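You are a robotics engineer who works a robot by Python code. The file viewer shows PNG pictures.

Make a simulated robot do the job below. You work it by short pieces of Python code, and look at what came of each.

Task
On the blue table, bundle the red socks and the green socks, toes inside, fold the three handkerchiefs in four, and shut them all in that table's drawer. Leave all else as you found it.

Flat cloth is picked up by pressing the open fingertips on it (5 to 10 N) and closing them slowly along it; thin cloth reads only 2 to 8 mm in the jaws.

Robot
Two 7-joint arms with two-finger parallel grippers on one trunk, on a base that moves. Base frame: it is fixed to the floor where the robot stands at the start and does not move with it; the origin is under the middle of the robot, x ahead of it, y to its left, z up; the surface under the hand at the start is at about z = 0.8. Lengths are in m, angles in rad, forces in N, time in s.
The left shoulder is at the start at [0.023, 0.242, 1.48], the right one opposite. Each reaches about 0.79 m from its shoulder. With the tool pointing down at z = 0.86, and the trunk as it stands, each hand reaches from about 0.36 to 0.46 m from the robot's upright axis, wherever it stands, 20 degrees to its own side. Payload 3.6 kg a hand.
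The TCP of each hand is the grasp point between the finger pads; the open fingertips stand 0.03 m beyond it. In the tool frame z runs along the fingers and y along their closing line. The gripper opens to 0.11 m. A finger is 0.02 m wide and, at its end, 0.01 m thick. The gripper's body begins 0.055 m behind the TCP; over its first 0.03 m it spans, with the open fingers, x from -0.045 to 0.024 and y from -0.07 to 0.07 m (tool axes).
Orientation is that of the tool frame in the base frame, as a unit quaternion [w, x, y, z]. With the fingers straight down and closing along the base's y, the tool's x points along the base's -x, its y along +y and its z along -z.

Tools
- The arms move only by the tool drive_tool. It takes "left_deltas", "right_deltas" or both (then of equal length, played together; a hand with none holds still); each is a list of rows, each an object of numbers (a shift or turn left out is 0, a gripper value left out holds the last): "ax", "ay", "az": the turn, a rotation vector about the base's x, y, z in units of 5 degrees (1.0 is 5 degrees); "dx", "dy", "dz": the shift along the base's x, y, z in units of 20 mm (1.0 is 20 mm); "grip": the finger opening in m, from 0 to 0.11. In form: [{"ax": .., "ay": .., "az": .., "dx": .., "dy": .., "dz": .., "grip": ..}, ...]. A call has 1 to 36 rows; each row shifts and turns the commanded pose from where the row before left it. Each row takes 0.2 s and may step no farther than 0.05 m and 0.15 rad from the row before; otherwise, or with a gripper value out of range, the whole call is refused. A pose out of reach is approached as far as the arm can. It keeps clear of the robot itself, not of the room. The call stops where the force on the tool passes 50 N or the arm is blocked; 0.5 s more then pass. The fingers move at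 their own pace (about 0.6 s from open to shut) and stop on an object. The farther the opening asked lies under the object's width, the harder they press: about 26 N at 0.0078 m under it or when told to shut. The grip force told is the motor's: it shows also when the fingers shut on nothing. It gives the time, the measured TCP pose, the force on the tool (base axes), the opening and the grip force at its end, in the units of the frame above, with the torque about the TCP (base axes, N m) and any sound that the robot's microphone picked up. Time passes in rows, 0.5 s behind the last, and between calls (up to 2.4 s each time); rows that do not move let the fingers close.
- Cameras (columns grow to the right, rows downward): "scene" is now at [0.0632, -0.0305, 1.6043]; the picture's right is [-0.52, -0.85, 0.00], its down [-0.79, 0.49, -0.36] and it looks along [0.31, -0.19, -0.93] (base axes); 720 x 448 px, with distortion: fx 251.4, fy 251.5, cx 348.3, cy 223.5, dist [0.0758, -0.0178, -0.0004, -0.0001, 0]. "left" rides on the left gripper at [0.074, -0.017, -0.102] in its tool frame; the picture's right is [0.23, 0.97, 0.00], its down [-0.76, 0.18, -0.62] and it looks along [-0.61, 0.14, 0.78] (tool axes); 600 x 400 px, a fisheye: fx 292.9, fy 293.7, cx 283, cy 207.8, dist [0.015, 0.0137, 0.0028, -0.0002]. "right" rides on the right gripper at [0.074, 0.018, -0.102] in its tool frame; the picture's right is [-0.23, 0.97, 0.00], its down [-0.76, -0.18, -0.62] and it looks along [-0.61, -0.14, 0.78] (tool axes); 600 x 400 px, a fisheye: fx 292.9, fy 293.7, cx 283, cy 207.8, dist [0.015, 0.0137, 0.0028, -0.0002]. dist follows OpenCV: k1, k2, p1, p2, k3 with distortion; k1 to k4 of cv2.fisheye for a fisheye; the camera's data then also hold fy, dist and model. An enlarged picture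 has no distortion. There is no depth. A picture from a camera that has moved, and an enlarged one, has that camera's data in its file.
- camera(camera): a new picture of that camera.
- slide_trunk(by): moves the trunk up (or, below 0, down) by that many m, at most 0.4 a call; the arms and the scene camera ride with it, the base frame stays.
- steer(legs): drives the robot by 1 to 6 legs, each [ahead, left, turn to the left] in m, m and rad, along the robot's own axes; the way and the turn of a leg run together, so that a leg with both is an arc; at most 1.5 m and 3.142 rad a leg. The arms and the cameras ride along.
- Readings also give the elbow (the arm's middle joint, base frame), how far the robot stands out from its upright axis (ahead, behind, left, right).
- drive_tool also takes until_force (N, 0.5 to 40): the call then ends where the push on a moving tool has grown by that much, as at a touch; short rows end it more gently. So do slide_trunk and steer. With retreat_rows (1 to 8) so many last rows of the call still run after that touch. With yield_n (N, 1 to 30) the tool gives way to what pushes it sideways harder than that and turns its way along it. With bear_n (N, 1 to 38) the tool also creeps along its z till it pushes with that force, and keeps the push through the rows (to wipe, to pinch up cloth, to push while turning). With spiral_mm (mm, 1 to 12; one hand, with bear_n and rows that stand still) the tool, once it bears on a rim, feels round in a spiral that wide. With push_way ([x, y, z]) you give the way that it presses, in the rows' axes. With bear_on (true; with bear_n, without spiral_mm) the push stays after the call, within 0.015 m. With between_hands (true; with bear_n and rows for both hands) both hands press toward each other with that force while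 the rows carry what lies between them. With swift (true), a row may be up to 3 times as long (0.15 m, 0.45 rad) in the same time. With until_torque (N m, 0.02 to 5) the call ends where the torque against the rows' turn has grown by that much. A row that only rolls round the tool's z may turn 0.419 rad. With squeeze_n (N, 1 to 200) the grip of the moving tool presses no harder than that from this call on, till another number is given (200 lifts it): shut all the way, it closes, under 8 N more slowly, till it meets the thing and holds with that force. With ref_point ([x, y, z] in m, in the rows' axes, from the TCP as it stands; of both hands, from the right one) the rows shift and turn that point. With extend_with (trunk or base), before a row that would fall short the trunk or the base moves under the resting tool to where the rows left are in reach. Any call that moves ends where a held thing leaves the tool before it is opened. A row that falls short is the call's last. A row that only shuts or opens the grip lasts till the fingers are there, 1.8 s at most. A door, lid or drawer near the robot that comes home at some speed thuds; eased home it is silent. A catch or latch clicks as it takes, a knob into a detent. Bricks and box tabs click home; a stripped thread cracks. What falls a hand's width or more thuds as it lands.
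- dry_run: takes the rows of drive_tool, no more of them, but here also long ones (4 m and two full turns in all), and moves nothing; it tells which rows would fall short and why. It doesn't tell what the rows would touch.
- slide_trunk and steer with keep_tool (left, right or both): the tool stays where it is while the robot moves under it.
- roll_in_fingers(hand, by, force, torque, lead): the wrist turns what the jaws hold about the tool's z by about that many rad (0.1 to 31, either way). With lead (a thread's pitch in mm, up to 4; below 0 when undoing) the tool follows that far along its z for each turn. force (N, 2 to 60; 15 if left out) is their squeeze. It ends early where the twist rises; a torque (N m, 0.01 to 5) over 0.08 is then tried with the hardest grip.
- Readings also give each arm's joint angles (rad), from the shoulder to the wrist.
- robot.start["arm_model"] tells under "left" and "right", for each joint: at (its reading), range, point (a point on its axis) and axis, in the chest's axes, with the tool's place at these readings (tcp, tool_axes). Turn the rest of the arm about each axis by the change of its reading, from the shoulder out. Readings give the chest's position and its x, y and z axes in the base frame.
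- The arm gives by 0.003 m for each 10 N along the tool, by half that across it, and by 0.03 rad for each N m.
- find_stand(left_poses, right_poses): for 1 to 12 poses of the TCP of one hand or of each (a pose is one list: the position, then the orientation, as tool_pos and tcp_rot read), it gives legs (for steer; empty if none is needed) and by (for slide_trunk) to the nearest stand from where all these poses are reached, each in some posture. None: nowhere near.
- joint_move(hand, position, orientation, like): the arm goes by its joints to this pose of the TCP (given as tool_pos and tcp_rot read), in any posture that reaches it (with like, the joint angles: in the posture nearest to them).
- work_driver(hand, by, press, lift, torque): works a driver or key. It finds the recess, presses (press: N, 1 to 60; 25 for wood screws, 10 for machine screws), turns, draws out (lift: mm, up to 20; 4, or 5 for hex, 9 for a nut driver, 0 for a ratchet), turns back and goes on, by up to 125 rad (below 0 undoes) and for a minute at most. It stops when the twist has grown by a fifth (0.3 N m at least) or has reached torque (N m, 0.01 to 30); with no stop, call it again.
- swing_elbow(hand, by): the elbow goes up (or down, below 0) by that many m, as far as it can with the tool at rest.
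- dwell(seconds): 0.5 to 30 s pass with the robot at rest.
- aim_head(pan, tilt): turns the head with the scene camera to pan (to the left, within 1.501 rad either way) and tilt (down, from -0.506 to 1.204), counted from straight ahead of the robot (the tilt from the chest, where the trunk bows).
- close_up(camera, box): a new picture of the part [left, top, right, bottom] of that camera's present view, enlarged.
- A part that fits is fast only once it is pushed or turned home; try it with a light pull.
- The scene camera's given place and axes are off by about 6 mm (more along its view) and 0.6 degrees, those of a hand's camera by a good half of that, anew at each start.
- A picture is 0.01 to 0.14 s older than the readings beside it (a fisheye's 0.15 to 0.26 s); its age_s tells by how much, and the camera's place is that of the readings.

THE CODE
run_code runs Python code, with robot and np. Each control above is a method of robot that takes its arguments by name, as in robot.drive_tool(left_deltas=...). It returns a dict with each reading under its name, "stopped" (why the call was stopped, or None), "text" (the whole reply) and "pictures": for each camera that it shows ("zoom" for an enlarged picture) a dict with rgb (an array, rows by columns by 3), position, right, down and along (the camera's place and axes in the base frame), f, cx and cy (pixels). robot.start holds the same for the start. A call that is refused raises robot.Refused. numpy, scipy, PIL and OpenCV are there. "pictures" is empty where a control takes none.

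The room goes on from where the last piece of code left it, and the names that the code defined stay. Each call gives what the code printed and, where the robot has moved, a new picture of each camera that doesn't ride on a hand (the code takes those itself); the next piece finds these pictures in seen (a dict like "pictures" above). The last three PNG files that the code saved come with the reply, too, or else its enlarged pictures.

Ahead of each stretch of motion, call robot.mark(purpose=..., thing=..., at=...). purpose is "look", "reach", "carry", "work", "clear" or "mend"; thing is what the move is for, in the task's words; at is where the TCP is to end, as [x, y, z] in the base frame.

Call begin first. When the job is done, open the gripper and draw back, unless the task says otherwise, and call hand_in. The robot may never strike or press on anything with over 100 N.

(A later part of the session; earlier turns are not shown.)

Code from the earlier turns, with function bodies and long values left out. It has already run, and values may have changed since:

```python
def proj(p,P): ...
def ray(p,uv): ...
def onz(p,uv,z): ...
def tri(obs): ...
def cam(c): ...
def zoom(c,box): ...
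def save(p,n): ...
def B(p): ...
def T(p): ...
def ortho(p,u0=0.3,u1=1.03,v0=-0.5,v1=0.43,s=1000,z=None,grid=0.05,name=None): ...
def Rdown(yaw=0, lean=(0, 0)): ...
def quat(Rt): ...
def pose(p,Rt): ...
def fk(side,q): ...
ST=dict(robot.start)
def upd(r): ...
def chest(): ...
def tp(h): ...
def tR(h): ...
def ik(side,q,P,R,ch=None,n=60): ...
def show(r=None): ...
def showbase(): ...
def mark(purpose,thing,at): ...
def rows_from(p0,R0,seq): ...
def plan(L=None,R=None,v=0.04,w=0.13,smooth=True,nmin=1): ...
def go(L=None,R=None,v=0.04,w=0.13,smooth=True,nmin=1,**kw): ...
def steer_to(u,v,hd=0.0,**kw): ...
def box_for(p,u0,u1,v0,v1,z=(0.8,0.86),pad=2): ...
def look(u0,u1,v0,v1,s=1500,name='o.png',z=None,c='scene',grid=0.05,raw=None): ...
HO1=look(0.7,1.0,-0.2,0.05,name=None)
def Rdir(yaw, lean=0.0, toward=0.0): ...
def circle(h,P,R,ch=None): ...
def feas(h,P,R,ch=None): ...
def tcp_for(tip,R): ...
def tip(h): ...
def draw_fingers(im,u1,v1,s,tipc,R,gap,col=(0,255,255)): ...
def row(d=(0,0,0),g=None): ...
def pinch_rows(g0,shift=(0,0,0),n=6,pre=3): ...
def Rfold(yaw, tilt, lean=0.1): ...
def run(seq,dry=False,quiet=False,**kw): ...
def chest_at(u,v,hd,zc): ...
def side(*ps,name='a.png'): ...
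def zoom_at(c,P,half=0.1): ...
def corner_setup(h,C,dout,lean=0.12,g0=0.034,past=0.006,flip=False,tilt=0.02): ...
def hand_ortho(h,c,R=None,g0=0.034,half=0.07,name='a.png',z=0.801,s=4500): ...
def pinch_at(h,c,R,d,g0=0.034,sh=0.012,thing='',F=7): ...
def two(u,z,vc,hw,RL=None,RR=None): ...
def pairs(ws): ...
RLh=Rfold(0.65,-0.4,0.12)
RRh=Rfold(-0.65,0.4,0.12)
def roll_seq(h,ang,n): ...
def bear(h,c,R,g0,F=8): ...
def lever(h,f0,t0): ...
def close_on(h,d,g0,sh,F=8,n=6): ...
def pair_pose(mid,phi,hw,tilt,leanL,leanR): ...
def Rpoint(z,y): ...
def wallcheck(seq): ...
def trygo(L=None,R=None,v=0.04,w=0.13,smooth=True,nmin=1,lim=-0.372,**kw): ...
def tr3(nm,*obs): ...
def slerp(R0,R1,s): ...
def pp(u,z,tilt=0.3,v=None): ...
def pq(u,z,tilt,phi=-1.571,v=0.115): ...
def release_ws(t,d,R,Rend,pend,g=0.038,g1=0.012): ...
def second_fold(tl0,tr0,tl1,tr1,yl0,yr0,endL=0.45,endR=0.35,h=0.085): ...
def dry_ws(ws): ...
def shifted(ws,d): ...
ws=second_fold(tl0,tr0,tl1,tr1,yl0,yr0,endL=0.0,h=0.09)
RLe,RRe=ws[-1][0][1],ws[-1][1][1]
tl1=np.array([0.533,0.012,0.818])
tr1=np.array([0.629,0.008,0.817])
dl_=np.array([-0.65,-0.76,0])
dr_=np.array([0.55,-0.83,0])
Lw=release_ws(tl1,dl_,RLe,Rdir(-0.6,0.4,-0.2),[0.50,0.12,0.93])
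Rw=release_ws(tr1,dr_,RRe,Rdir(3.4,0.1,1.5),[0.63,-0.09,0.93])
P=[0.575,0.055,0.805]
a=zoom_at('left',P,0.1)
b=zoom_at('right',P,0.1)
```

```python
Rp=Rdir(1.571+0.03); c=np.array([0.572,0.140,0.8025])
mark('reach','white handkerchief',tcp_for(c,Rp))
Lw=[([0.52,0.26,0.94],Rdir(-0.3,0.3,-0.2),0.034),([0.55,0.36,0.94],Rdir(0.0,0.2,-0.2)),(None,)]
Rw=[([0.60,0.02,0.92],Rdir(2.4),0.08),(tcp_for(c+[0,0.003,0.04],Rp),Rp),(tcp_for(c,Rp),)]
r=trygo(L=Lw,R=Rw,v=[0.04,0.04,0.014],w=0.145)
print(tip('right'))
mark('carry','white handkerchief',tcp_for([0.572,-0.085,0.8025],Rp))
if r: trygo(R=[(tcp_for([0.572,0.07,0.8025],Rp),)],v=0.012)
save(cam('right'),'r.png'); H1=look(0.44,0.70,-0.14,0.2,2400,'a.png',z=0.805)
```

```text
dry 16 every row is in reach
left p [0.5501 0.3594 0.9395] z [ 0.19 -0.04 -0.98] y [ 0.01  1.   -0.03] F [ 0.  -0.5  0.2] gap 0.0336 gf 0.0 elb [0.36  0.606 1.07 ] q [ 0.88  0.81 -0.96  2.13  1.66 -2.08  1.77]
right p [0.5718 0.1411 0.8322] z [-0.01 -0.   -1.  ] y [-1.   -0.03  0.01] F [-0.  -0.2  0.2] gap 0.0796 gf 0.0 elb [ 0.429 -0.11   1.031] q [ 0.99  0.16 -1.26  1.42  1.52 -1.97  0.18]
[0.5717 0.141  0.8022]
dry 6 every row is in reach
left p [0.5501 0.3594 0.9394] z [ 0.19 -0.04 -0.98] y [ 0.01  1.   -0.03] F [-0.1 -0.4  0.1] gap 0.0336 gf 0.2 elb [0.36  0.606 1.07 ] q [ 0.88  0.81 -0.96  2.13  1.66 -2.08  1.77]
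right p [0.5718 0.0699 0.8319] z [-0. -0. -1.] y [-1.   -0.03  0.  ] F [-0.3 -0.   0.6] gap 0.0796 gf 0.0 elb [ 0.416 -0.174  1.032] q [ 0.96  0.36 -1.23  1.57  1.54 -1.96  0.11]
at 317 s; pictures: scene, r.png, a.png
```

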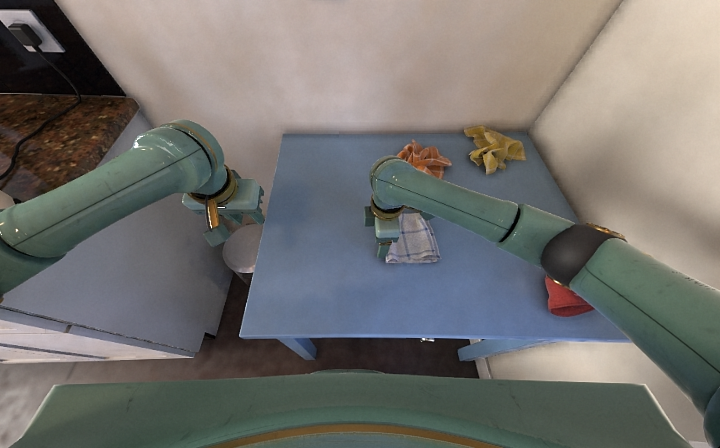

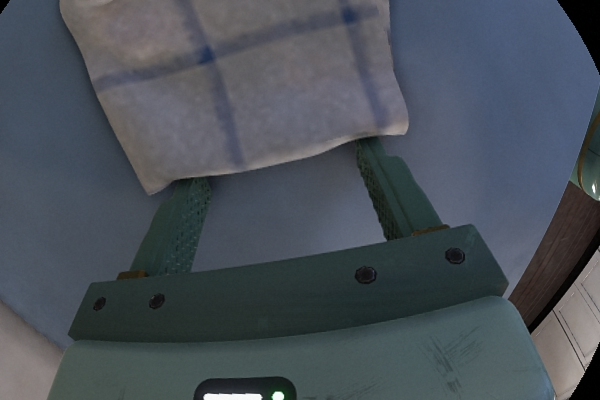

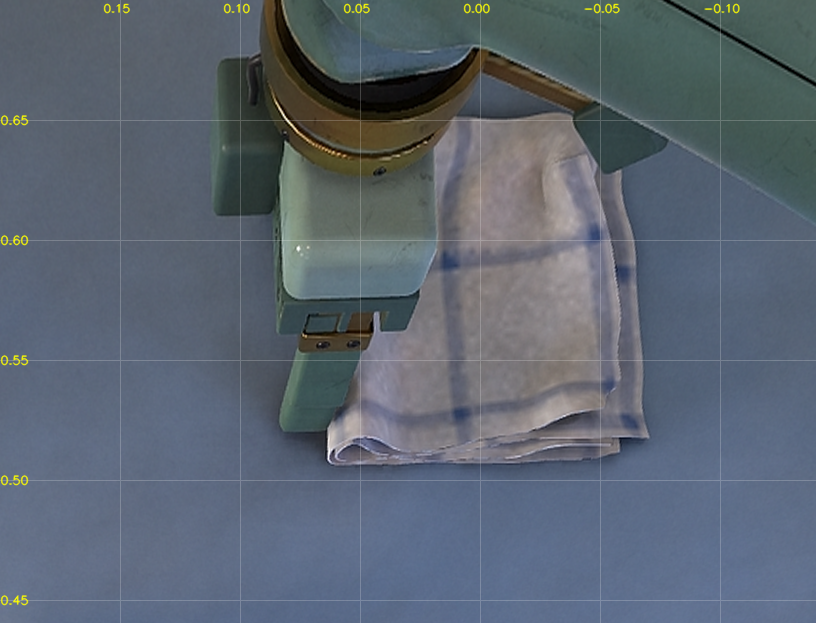

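```python
trygo(R=[(tcp_for([0.572,-0.10,0.8025],Rp),)],v=0.018,quiet=True)
save(cam('right'),'r.png')
mark('clear','white handkerchief',[0.6,-0.04,0.92])
trygo(R=[(tcp_for([0.572,-0.078,0.804],Rp),),(tcp_for([0.575,-0.065,0.86],Rp),),([0.60,0.0,0.93],Rdir(0.9,0.15,0.0),0.034)],v=[0.012,0.03,0.035])
H1=look(0.44,0.70,-0.32,0.0,2400,'a.png',z=0.805); save(zoom_at('right',[0.575,-0.17,0.805],0.11),'b.png')
```

```text
dry 10 every row is in reach
dry 10 every row is in reach
left p [0.5502 0.3591 0.9395] z [ 0.19 -0.04 -0.98] y [ 0.01  1.   -0.03] F [-0.  -0.4 -0.2] gap 0.0336 gf 0.1 elb [0.36  0.606 1.069] q [ 0.88  0.81 -0.96  2.13  1.66 -2.09  1.77]
right p [ 0.5994 -0.0003  0.9302] z [ 0.15  0.   -0.99] y [-0.77  0.63 -0.12] F [-0.3 -0.1  0.2] gap 0.0336 gf 0.1 elb [ 0.42  -0.246  1.091] q [ 1.13  0.61 -1.2   1.84  1.68 -2.01  0.88]
at 322 s; pictures: scene, r.png, a.png, b.png
```

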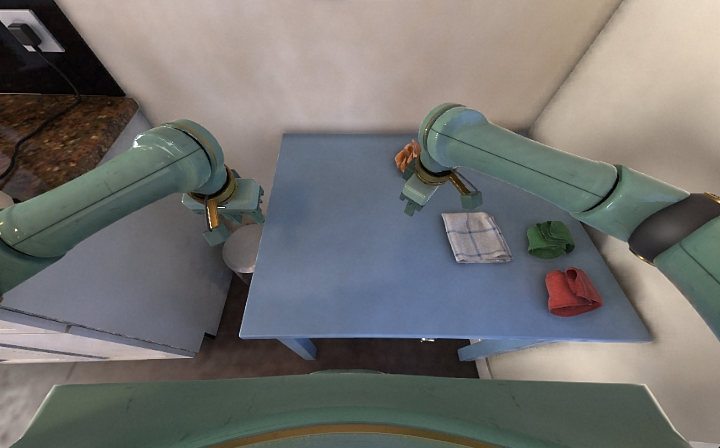

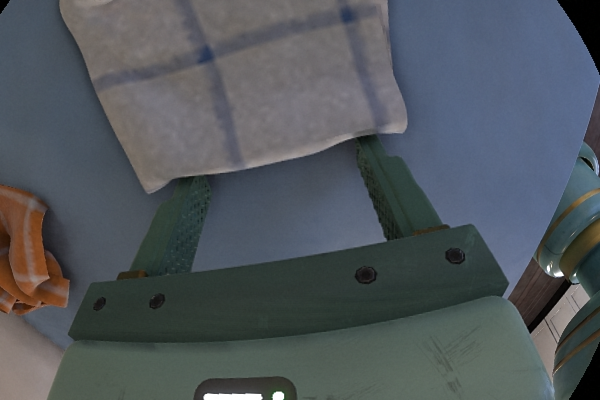

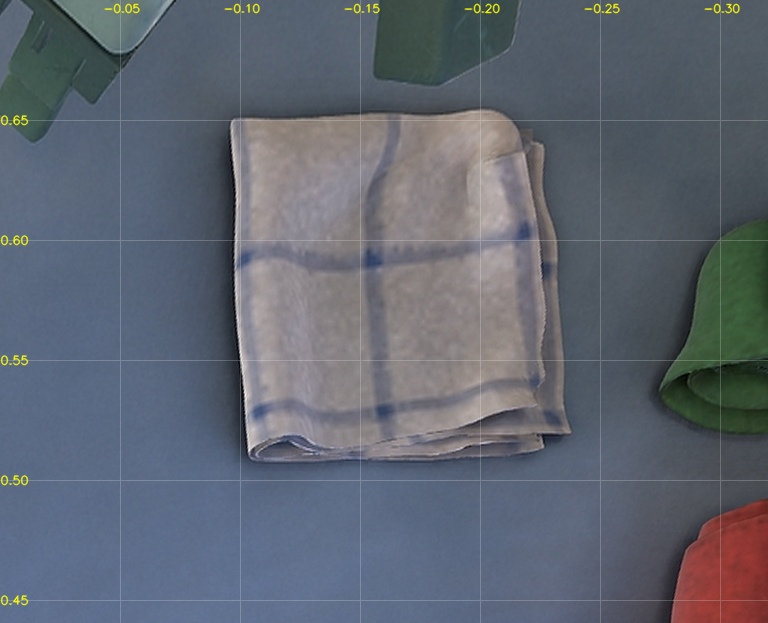

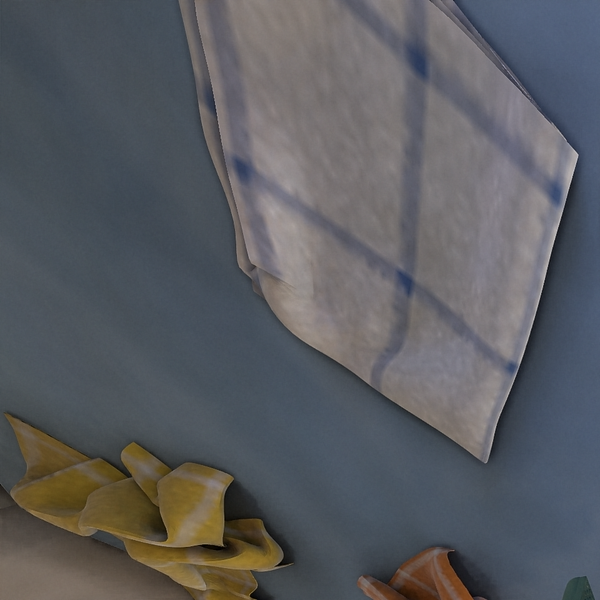

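```python
save(HO1,'a.png'); Or=zoom_at('right',[0.82,-0.08,0.82],0.12); Ol=zoom_at('left',[0.82,-0.08,0.82],0.14); side(Or,Ol,name='b.png')
ortho(HO1,0.7,0.98,-0.2,0.05,2600,0.802,0.02,'c.png')
```

```text
at 322 s; pictures: a.png, b.png, c.png
```

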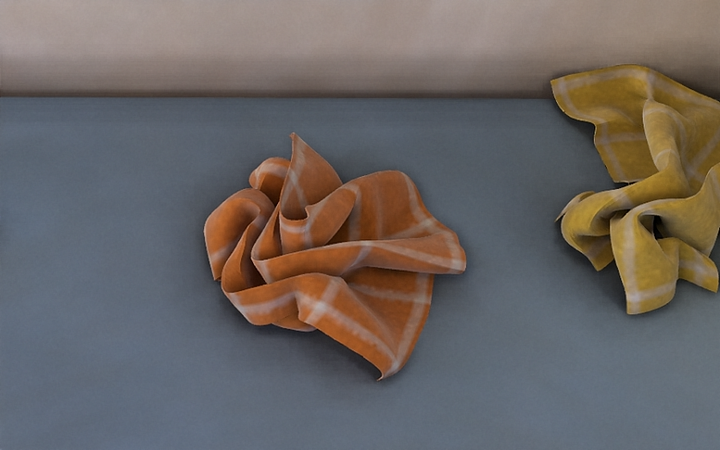

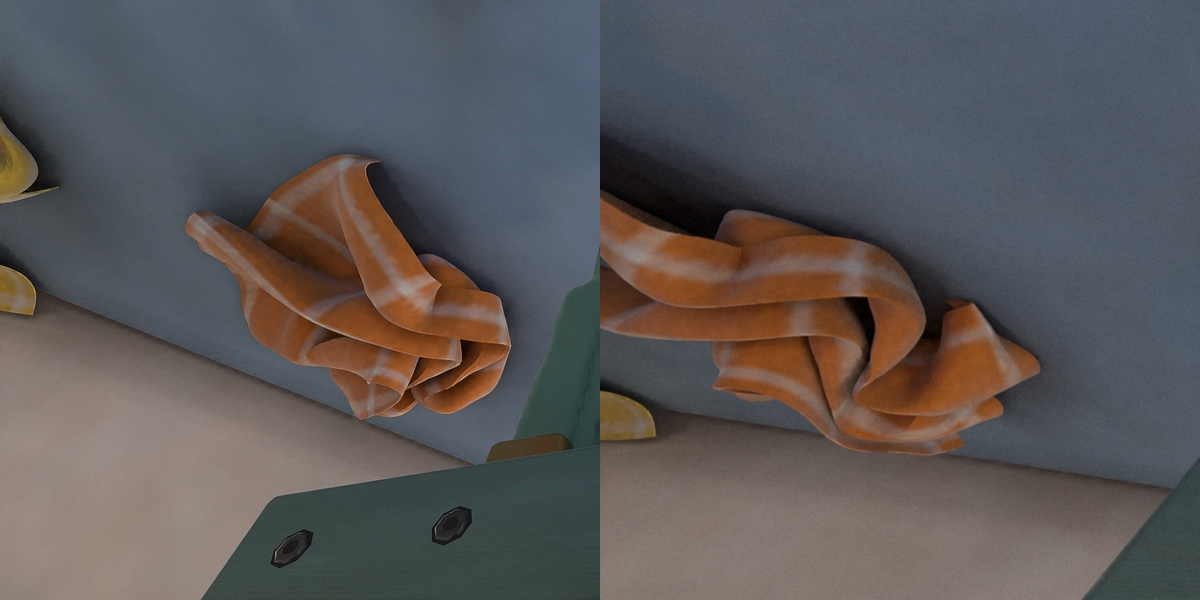

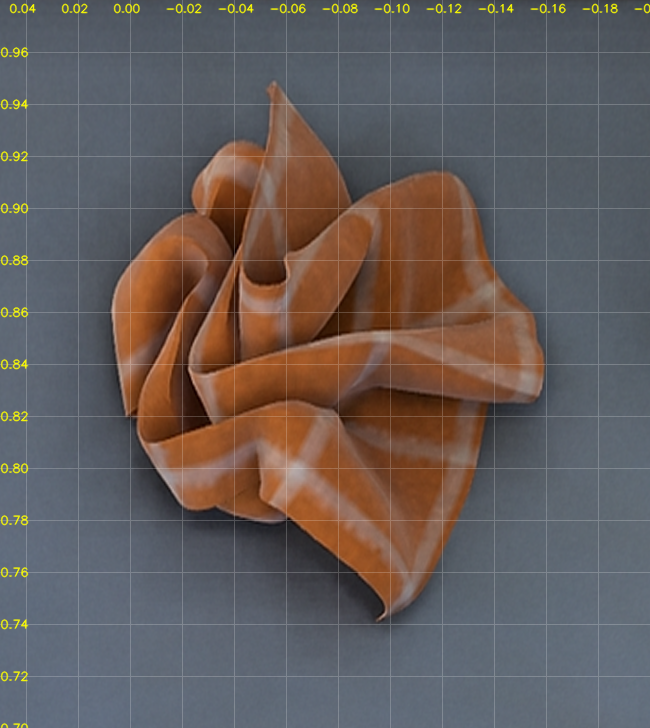

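```python
tr3('tip',(HO1,[378,380]),(Or,[381,162]));tr3('kink',(HO1,[298,318]),(Or,[441,286]));tr3('cross',(HO1,[318,312]),(Or,[425,283]));tr3('redge',(HO1,[429,301]),(Or,[272,195]));tr3('x0',(HO1,[396,362]),(Or,[345,163]))
save(zoom_at('right',[0.755,-0.10,0.805],0.045),'a.png')
```

```text
tip [ 0.7307 -0.0961  0.8153] [[5.4, 1.3], [7.1, 5.9]]
kink [ 0.7757 -0.0513  0.821 ] [[6.7, -2.1], [9.6, 1.8]]
cross [ 0.7765 -0.0606  0.8244] [[2.4, -0.6], [3.6, 0.8]]
redge [ 0.798  -0.1355  0.8052] [[6.5, 2.9], [7.9, 7.9]]
x0 [ 0.7447 -0.1087  0.8135] [[6.0, 2.3], [7.6, 7.5]]
at 322 s; pictures: a.png
```

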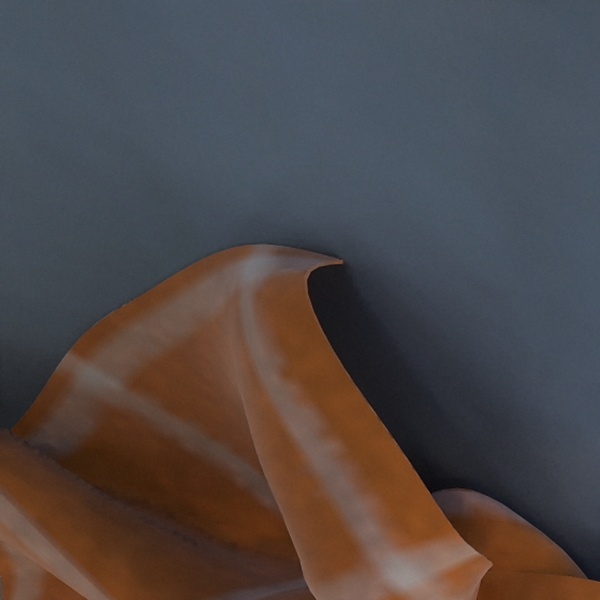

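```python
g0=0.056; RR=Rfold(0.2,0.0,0.35); c=np.array([0.765,-0.099,0.804])
mark('reach','orange handkerchief',tcp_for(c,RR))
Rw=[(tcp_for(c-RR[:,2]*0.05,RR),RR,g0)]
r=go(R=Rw+[(tcp_for(c+[0,0,-0.003],RR),)],dry=True)
if 'every row' in r['text']: trygo(R=Rw,v=0.03)
hand_ortho('right',c,RR,g0,half=0.06,s=5000,z=0.803); save(zoom('right',[160,30,420,220]),'r.png')
```

```text
dry 8 every row is in reach
dry 7 every row is in reach
left p [0.5502 0.3592 0.9395] z [ 0.19 -0.04 -0.98] y [ 0.01  1.   -0.03] F [-0.4 -0.4 -0.1] gap 0.0336 gf 0.0 elb [0.36  0.606 1.069] q [ 0.88  0.81 -0.96  2.13  1.66 -2.09  1.77]
right p [ 0.7385 -0.1044  0.8785] z [ 0.34  0.07 -0.94] y [-0.2   0.98 -0.  ] F [-0.1  0.   0.4] gap 0.0554 gf 0.0 elb [ 0.412 -0.239  1.071] q [ 1.03  0.58 -0.98  1.27  1.32 -1.48  0.76]
at 324 s; pictures: scene, a.png, r.png
```

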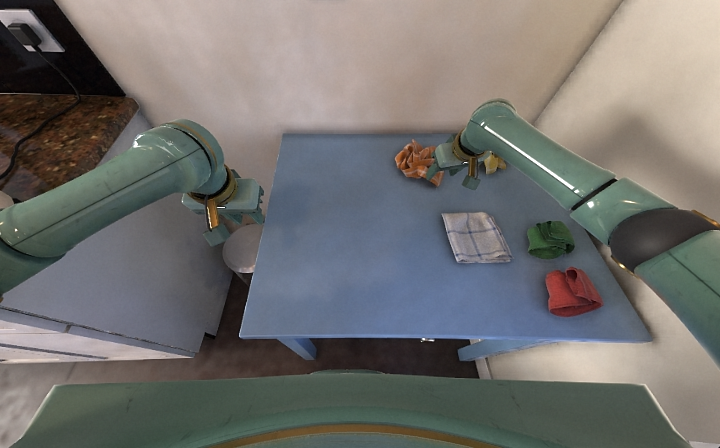

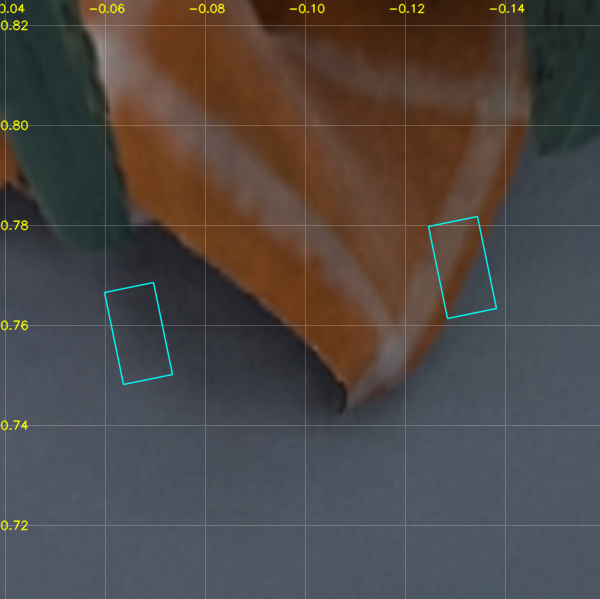

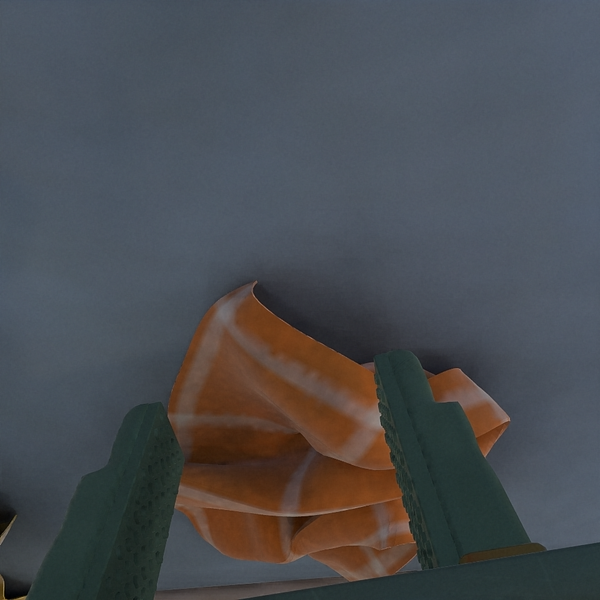

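```python
c=np.array([0.763,-0.109,0.804])
go(R=[(tcp_for(c-RR[:,2]*0.008,RR),RR)],v=0.016,quiet=True)
mark('work','orange handkerchief',tcp_for(c,RR))
r=upd(robot.drive_tool(right_deltas=pinch_rows(g0,(0,0,0),n=8,pre=6),bear_n=5)); show(r); print(tip('right'))
save(zoom('right',[170,60,400,220]),'r.png')
```

```text
left p [0.55   0.3592 0.9402] z [ 0.19 -0.04 -0.98] y [ 0.01  1.   -0.03] F [ 0.  -0.3  0.1] gap 0.0336 gf 0.2 elb [0.36  0.606 1.07 ] q [ 0.89  0.81 -0.96  2.13  1.66 -2.09  1.77]
right p [ 0.7538 -0.1111  0.8315] z [ 0.33  0.06 -0.94] y [-0.19  0.98 -0.  ] F [-1.4 -2.5  4. ] gap 0.0106 gf 24.6 elb [ 0.419 -0.213  1.059] q [ 1.02  0.49 -0.98  1.04  1.25 -1.32  0.6 ]
[ 0.7638 -0.1091  0.8033]
at 329 s; pictures: scene, r.png
```

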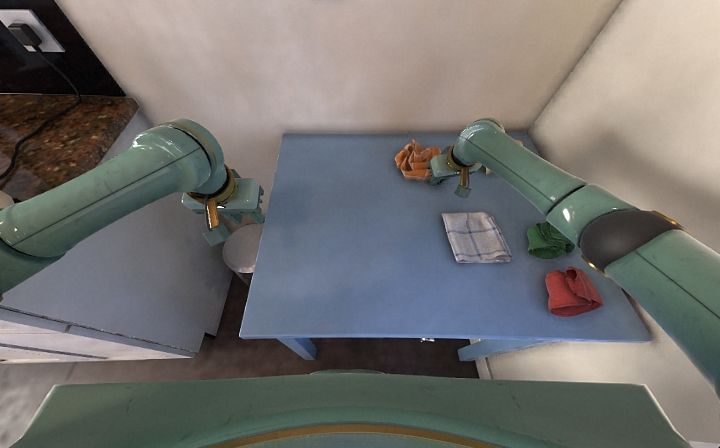

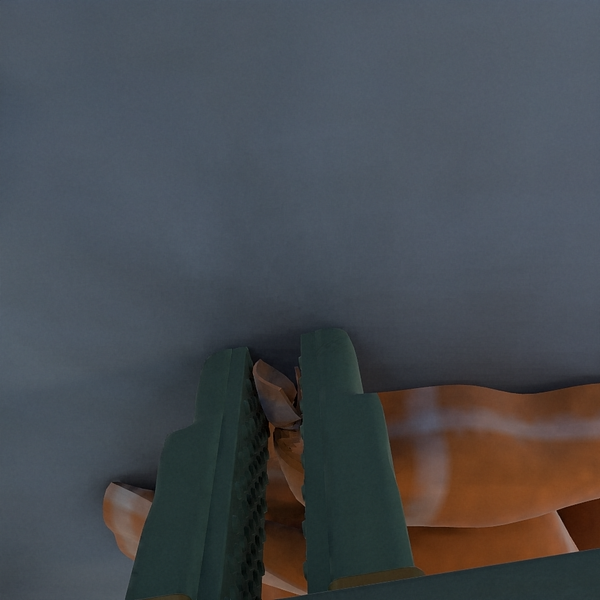

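```python
mark('carry','orange handkerchief',[0.45,0.10,0.86])
Ra=Rfold(-0.2,0,0.35); Rb=Rfold(-0.3,0,0.3); Rc=Rfold(-0.1,0,0.25)
Rw=[(tcp_for([0.755,-0.09,0.825],RR),),(tcp_for([0.735,0.04,0.83],Ra),Ra),(tcp_for([0.66,0.12,0.83],Rb),Rb),(tcp_for([0.47,0.11,0.825],Rc),Rc)]
pl=tp('left'); Lw=[(None,),(pl+[0.01,0.02,0],),(pl+[0.02,0.05,0],),(pl+[0.03,0.06,0],)]
r=trygo(L=Lw,R=Rw,v=0.028)
H1=look(0.40,0.95,-0.15,0.38,1500,'a.png',z=0.802,raw='b.png'); side(cam('left'),cam('right'),name='l.png')
```

```text
dry 18 every row is in reach
left p [0.5802 0.4191 0.9398] z [ 0.2  -0.03 -0.98] y [ 0.01  1.   -0.03] F [ 0.  -0.3 -0.1] gap 0.0336 gf 0.1 elb [0.339 0.627 1.079] q [ 0.83  0.91 -0.83  2.01  1.66 -1.98  1.5 ]
right p [0.4624 0.1111 0.8519] z [ 0.25 -0.02 -0.97] y [0.1  1.   0.01] F [ 0.2 -0.4  0. ] gap 0.0106 gf 24.6 elb [ 0.352 -0.161  0.97 ] q [ 0.67  0.32 -1.24  2.06  1.27 -2.35  2.31]
at 333 s; pictures: scene, a.png, b.png, l.png
```

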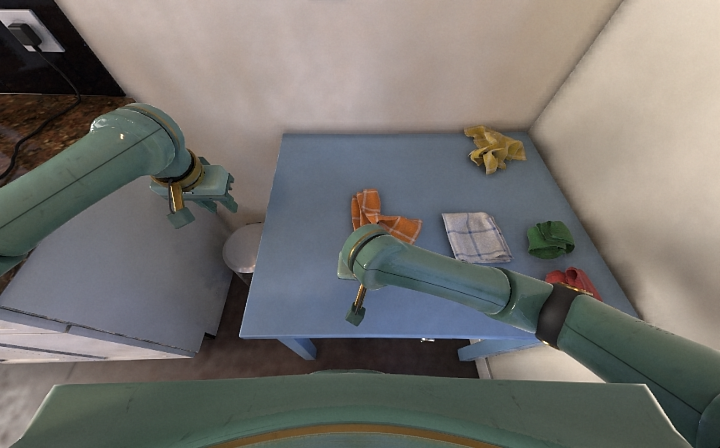

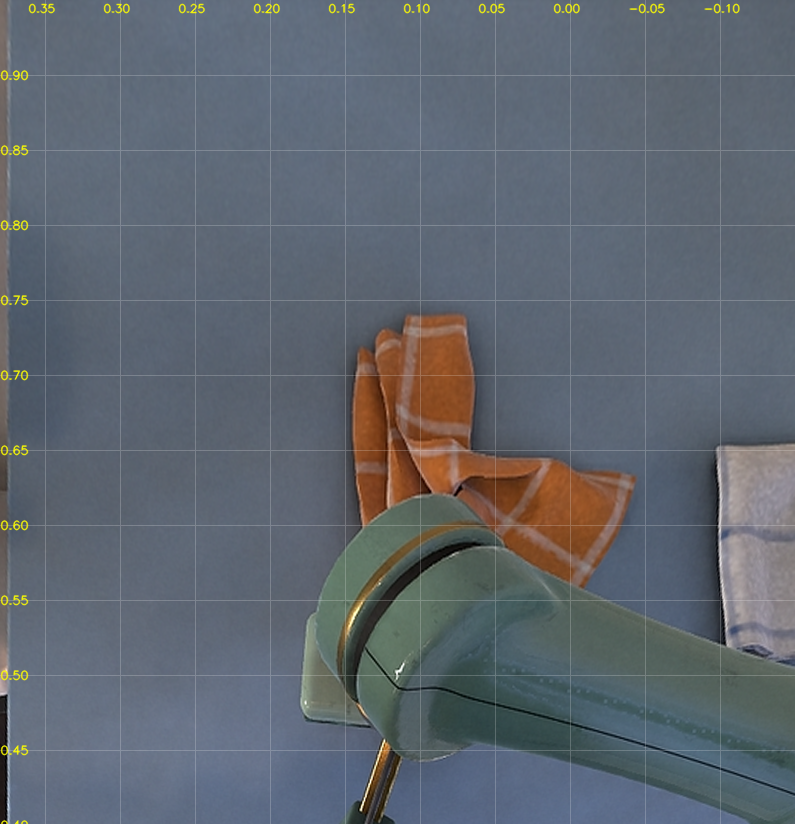

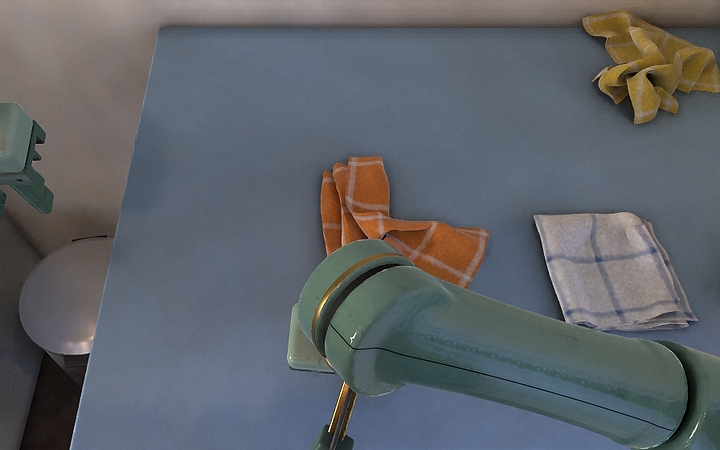

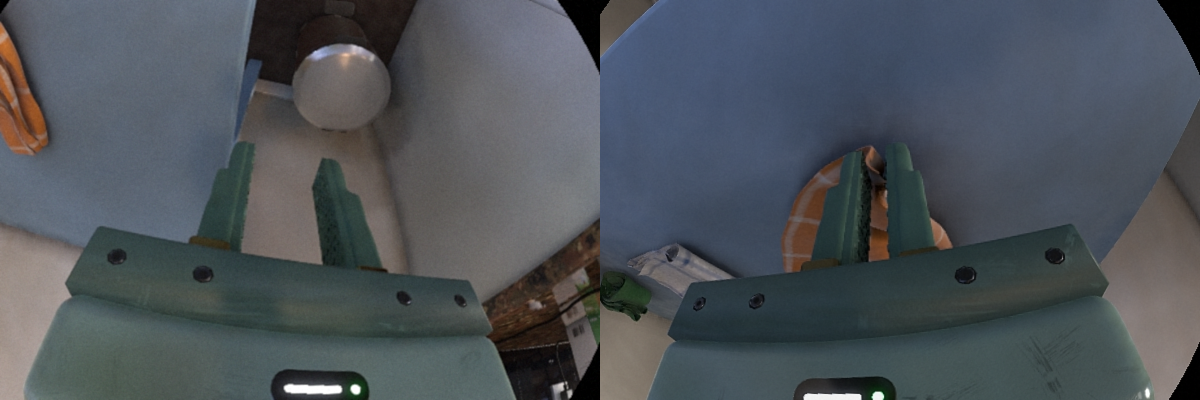

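```python
print(tp('right'), tp('left'))
import inspect
```

```text
[0.4624 0.1111 0.8519] [0.5802 0.4191 0.9398]
at 333 s; pictures: none, as the robot has not moved
```

```python
zz=look(0.35,1.0,-0.45,0.38,s=1100,name='o.png',z=0.801)
zz=look(0.42,0.82,-0.12,0.25,s=2400,name='b.png',z=0.801)
side(cam('left'),cam('right'),name='a.png')
```

```text
at 333 s; pictures: o.png, b.png, a.png
```

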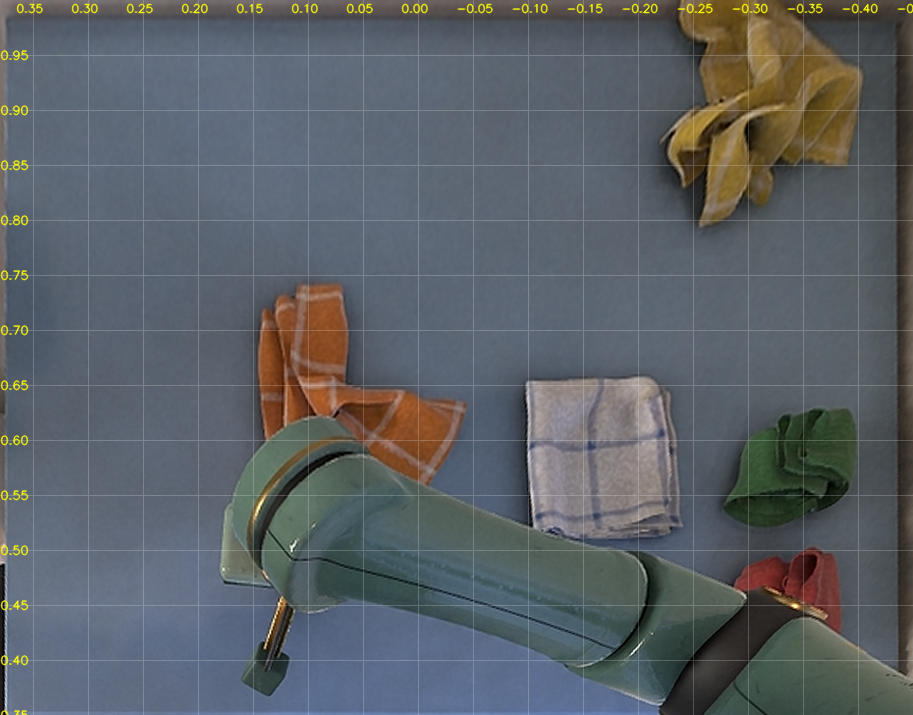

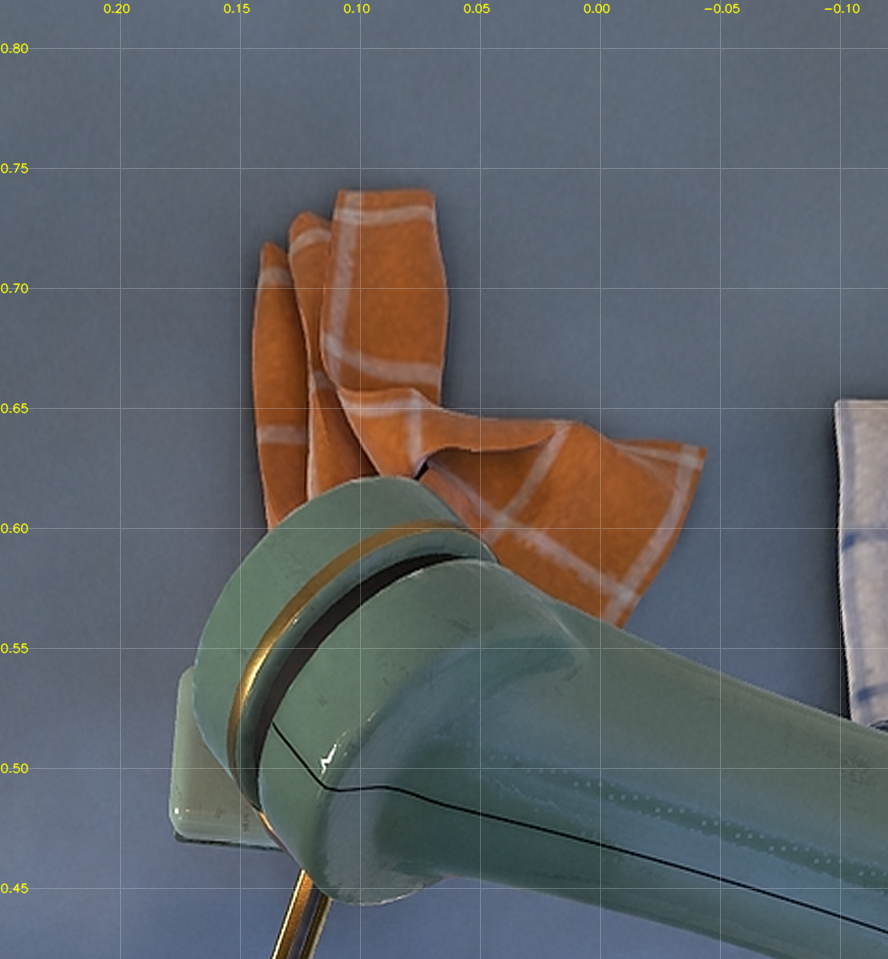

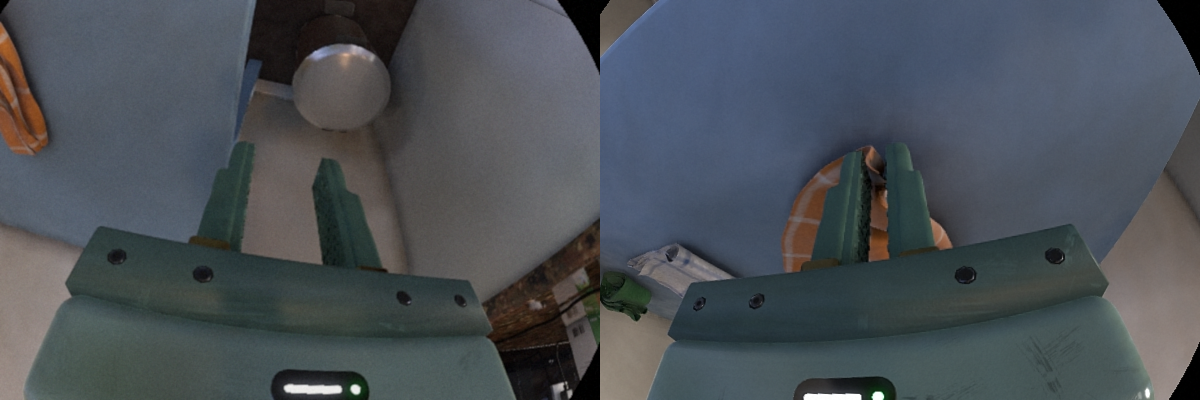

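```python
z1=zoom('right',[160,100,380,290]); z2=zoom('left',[0,0,150,190]); side(z1,z2,name='a.png')
zz=look(0.56,0.70,-0.09,0.07,s=5500,name='b.png',z=0.801)
print(tip('right'),tR('right').round(2), ST['right_joint angles'], ST['left_joint angles'])
```

```text
[0.47   0.1105 0.8229] [[-0.96  0.1   0.25]
 [ 0.1   1.   -0.02]
 [-0.25  0.01 -0.97]] [0.667, 0.319, -1.241, 2.061, 1.269, -2.351, 2.307] [0.833, 0.906, -0.831, 2.014, 1.655, -1.984, 1.504]
at 333 s; pictures: a.png, b.png
```

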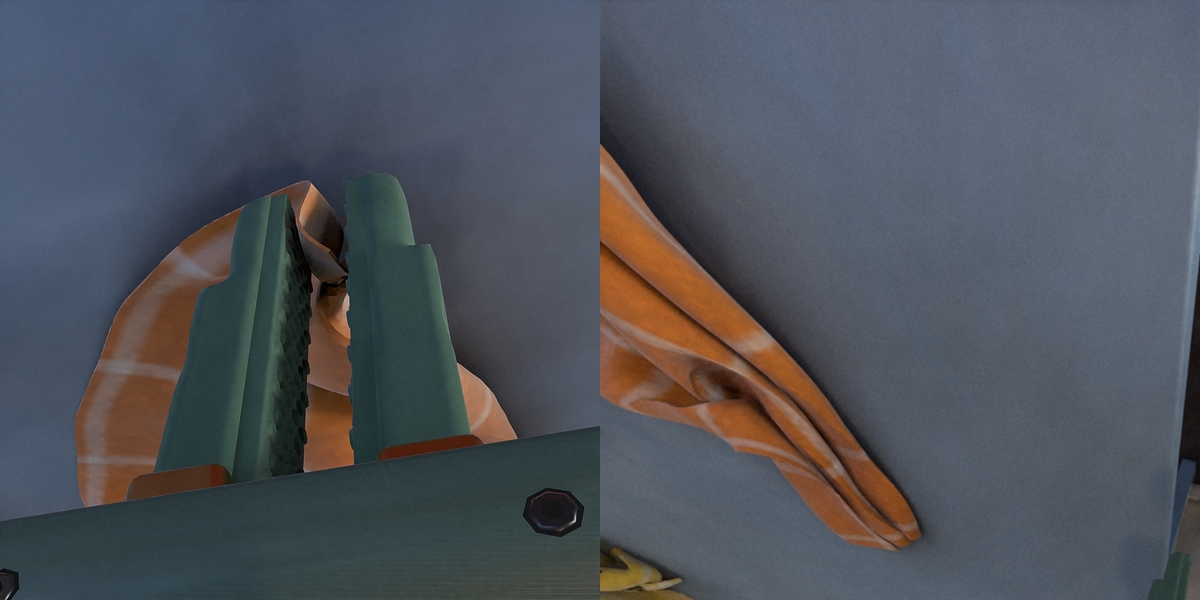

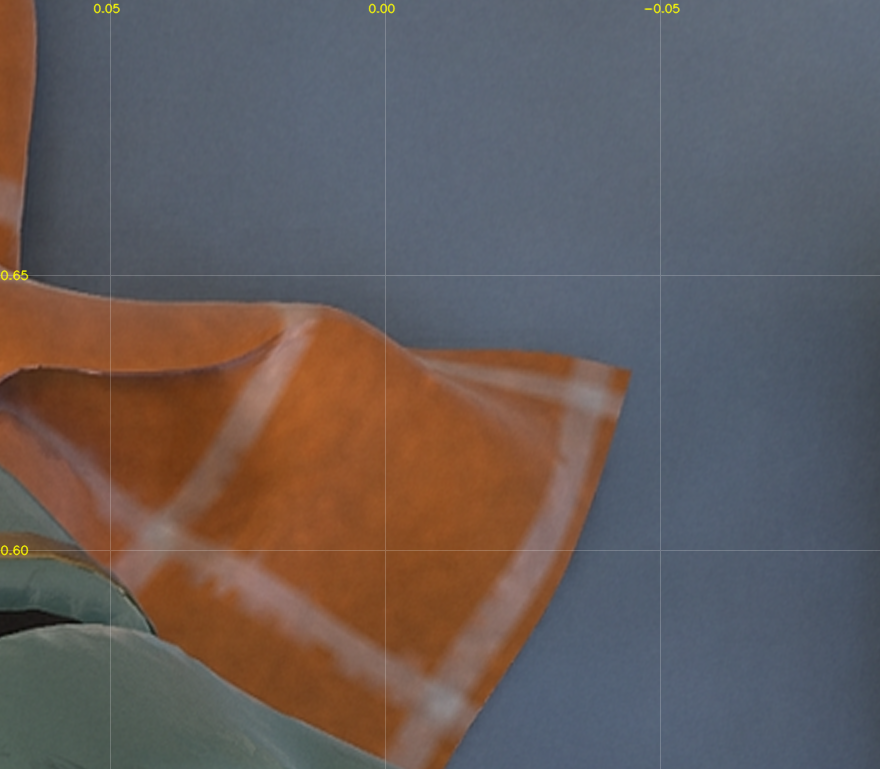

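```python
print(RLh.round(2),RRh.round(2))
R0=tR('right')
cB,RB,dB=corner_setup('right',(0.632,-0.048),(0.55,-0.83),lean=0.0,g0=0.036,past=0.006,tilt=0.04)
RA0=Rfold(1.2,-0.04,0.0)
print(cB, feas('right',tcp_for(cB,RB),RB)); print(feas('left',tcp_for([0.47,0.125,0.801],RA0),RA0))
t=np.array([0.458,0.128,0.811])
Rw=[(tcp_for(t,R0),R0),(tcp_for(t,R0),R0,0.03),(tcp_for(t+[-0.006,0,0.002],R0),R0),(tcp_for(t+[-0.02,0,0.02],R0),R0),(tcp_for(t+[-0.01,-0.03,0.06],R0),R0,0.036),
    (tcp_for(cB+[-0.03,0,0.07],RB),RB),(tcp_for(cB+[0,0,0.035],RB),RB)]
pl=tp('left'); Rl=tR('left')
Lw=[(pl,Rl),(pl,Rl),(pl,Rl),(pl,Rl),(pl,Rl),(np.array([0.50,0.30,0.93]),Rfold(0.9,0,0),0.036),(np.array([0.48,0.25,0.91]),RA0)]
s=plan(Lw,Rw,v=[0.015,0.02,0.006,0.02,0.035,0.04,0.025]); print(wallcheck(s)); r=run(s,dry=True)
```

```text
[[-0.76 -0.56  0.33]
 [-0.64  0.73 -0.24]
 [-0.11 -0.39 -0.91]] [[-0.76  0.56  0.33]
 [ 0.64  0.73  0.24]
 [-0.11  0.39 -0.91]]
[ 0.6254 -0.038   0.801 ] r d=0.492 worst=-0.238 err=0.000 elb=[ 0.4  -0.22  1.03] q=[ 0.9   0.5  -0.99  1.43  1.56 -1.93  0.75]
l d=0.435 worst=0.088 err=0.000 elb=[0.27 0.32 0.93] q=[ 0.31 -0.17 -0.76  1.73  1.02 -2.55  3.  ]
-0.27126555246938294
dry 20 left hand would fall short: row 20 (row 20: joint 3, 7 at its end (1 is at the shoulder); short by 0.017 m and 0.087 rad; another posture of the arm reaches the last pose; with extend_with the robot looks for a place from which the rows are in reach)
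at 333 s; pictures: scene
```

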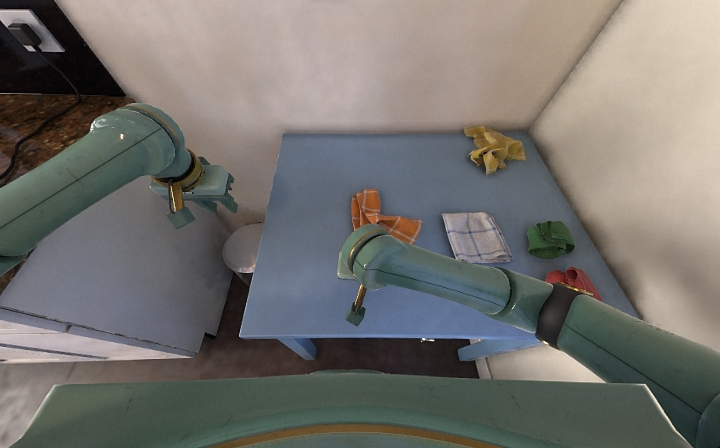

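```python
R1=Rfold(-0.5,0,0.25)
RA0=Rfold(0.8,-0.04,0.0)
t=np.array([0.462,0.165,0.810]); do=np.array([-0.6,0.8,0])
Rw=[(tcp_for(t,R1),R1),(tcp_for(t,R1),R1,0.03),(tcp_for(t+[-0.004,0.002,0.003],R1),R1),(tcp_for(t+[-0.012,0.006,0.025],R1),R1),(tcp_for(t+[0.0,-0.03,0.065],R1),R1,0.036),
    (tcp_for(cB+[-0.035,0.01,0.075],RB),RB)]
Lw=[(pl,Rl),(pl,Rl),(pl,Rl),(pl,Rl),(pl,Rl),(np.array([0.48,0.27,0.91]),RA0,0.036)]
vv=[0.015,0.02,0.006,0.02,0.035,0.04]
s=plan(Lw,Rw,v=vv); print(wallcheck(s)); r=run(s,dry=True)
print(feas('left',tcp_for([0.475,0.155,0.801],RA0),RA0))
if 'every row' in r['text']:
    mark('carry','orange handkerchief',tcp_for(t,R1))
    go(R=Rw[:1],v=0.015,quiet=True)
    mark('reach','orange handkerchief corner',Rw[-1][0])
    go(L=Lw[1:],R=Rw[1:],v=vv[1:])
    zz=look(0.40,0.80,-0.12,0.28,s=2200,name='b.png',z=0.801)
    side(hand_ortho('left',(0.48,0.16),name=None,half=0.09,s=3500),hand_ortho('right',(0.61,-0.03),name=None,half=0.09,s=3500),name='a.png')
```

```text
-0.2668709921812708
dry 19 every row is in reach
l d=0.420 worst=0.090 err=0.000 elb=[0.39 0.44 0.99] q=[ 0.79  0.22 -1.27  1.8   1.44 -2.15  2.89]
left p [0.4802 0.2699 0.911 ] z [ 0.03 -0.02 -1.  ] y [-0.72  0.69 -0.04] F [ 0.3 -0.3  0.2] gap 0.0366 gf 0.0 elb [0.399 0.551 1.055] q [ 0.97  0.61 -1.23  2.16  1.77 -2.19  2.96]
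right p [ 0.5911 -0.0297  0.9052] z [-0.02  0.03 -1.  ] y [-0.55  0.83  0.04] F [-0.4 -0.1  0.1] gap 0.0354 gf 0.1 elb [ 0.454 -0.245  1.237] q [ 1.79  0.6  -2.14  1.73  1.96 -1.22  0.83]
at 339 s; pictures: scene, b.png, a.png
```

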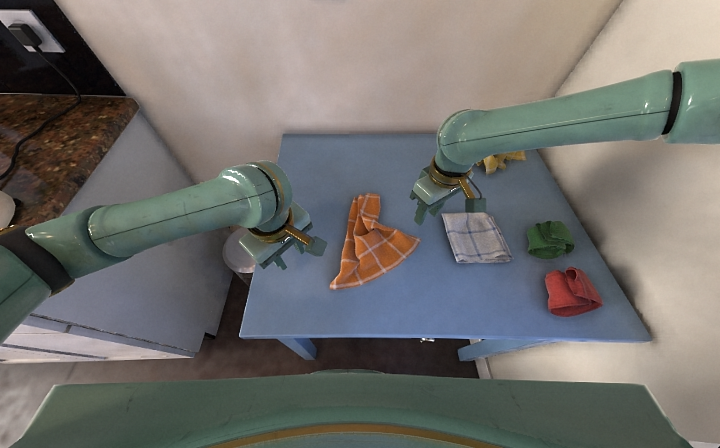

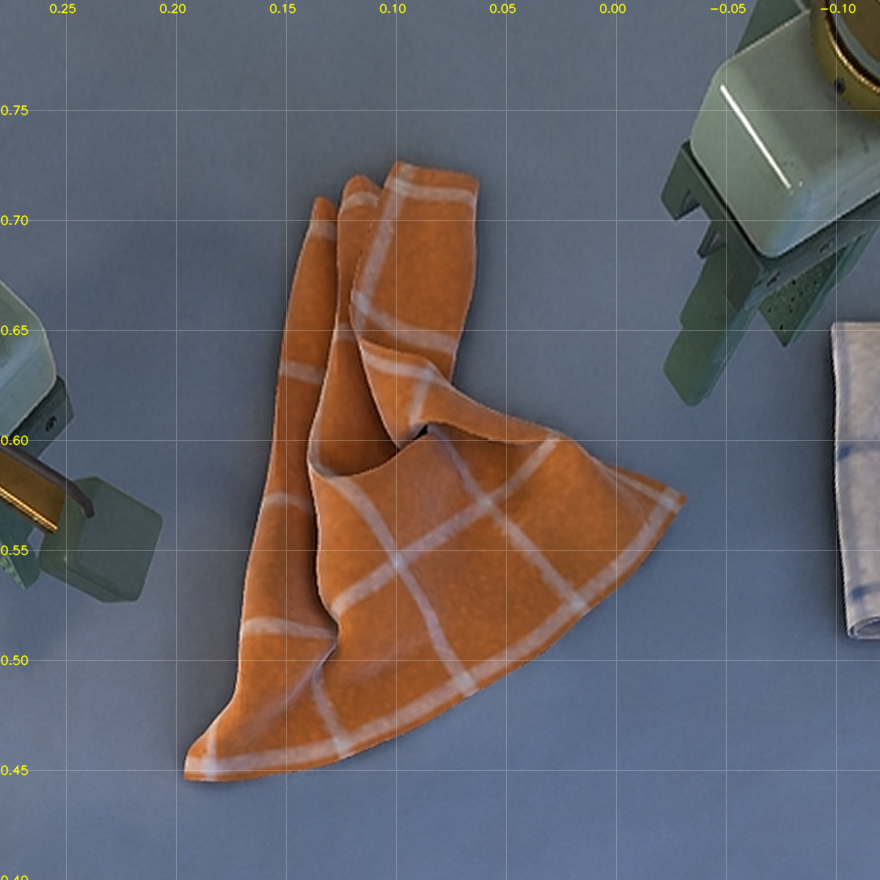

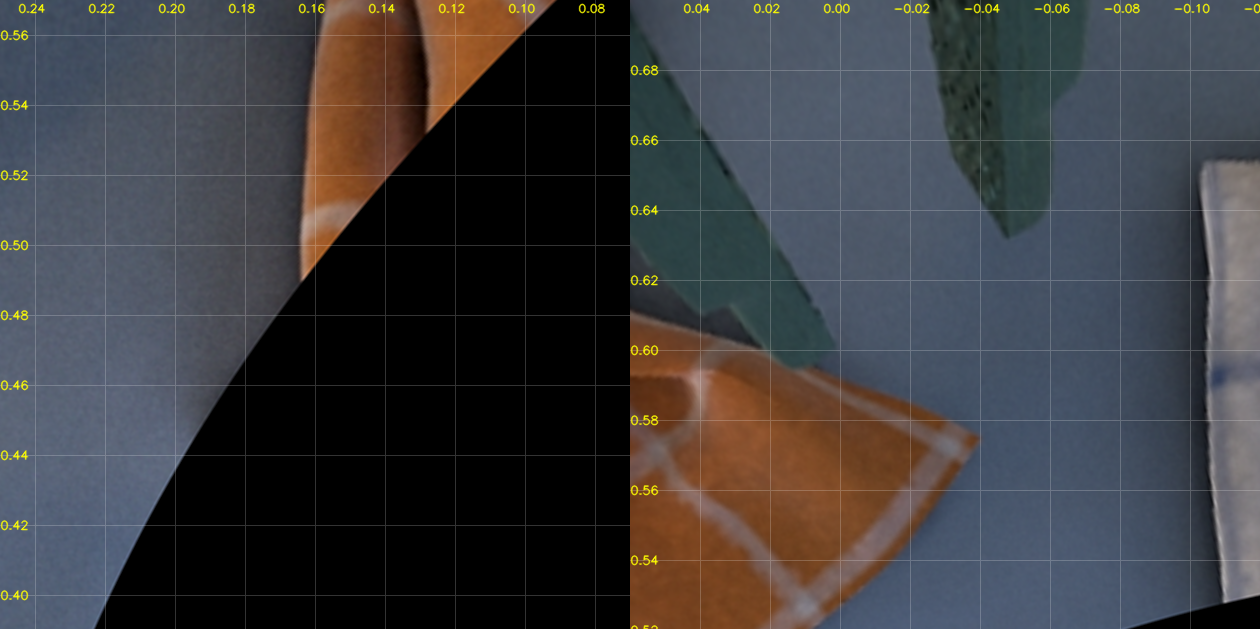

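```python
cA,RA,dA=corner_setup('left',(0.446,0.191),(-0.58,0.81),lean=0.0,g0=0.036,past=0.006,tilt=0.04)
cB,RB,dB=corner_setup('right',(0.575,-0.040),(0.26,-0.96),lean=0.0,g0=0.036,past=0.006,tilt=0.04)
mark('reach','orange handkerchief corners',tcp_for(cA,RA))
r=trygo(L=[(tcp_for(cA+[0,0.01,0.05],RA),RA),(tcp_for(cA+[0,0,0.028],RA),RA)],R=[(tcp_for(cB+[0,0,0.05],RB),RB),(tcp_for(cB+[0,0,0.028],RB),RB)],v=0.03)
side(hand_ortho('left',cA,RA,0.036,name=None),hand_ortho('right',cB,RB,0.036,name=None),name='a.png')
```

```text
dry 4 every row is in reach
left p [0.452  0.1825 0.8585] z [ 0.02 -0.04 -1.  ] y [-0.58  0.81 -0.04] F [-0.3  0.3  0. ] gap 0.0366 gf 0.1 elb [0.398 0.472 1.007] q [ 0.86  0.34 -1.33  1.98  1.57 -2.17  2.84]
right p [ 0.5721 -0.029   0.8587] z [-0.01  0.03 -1.  ] y [-0.26  0.96  0.04] F [-0.5 -0.1 -0.1] gap 0.0354 gf 0.0 elb [ 0.454 -0.246  1.208] q [ 1.68  0.6  -2.15  1.74  1.79 -1.14  1.2 ]
at 340 s; pictures: scene, a.png
```

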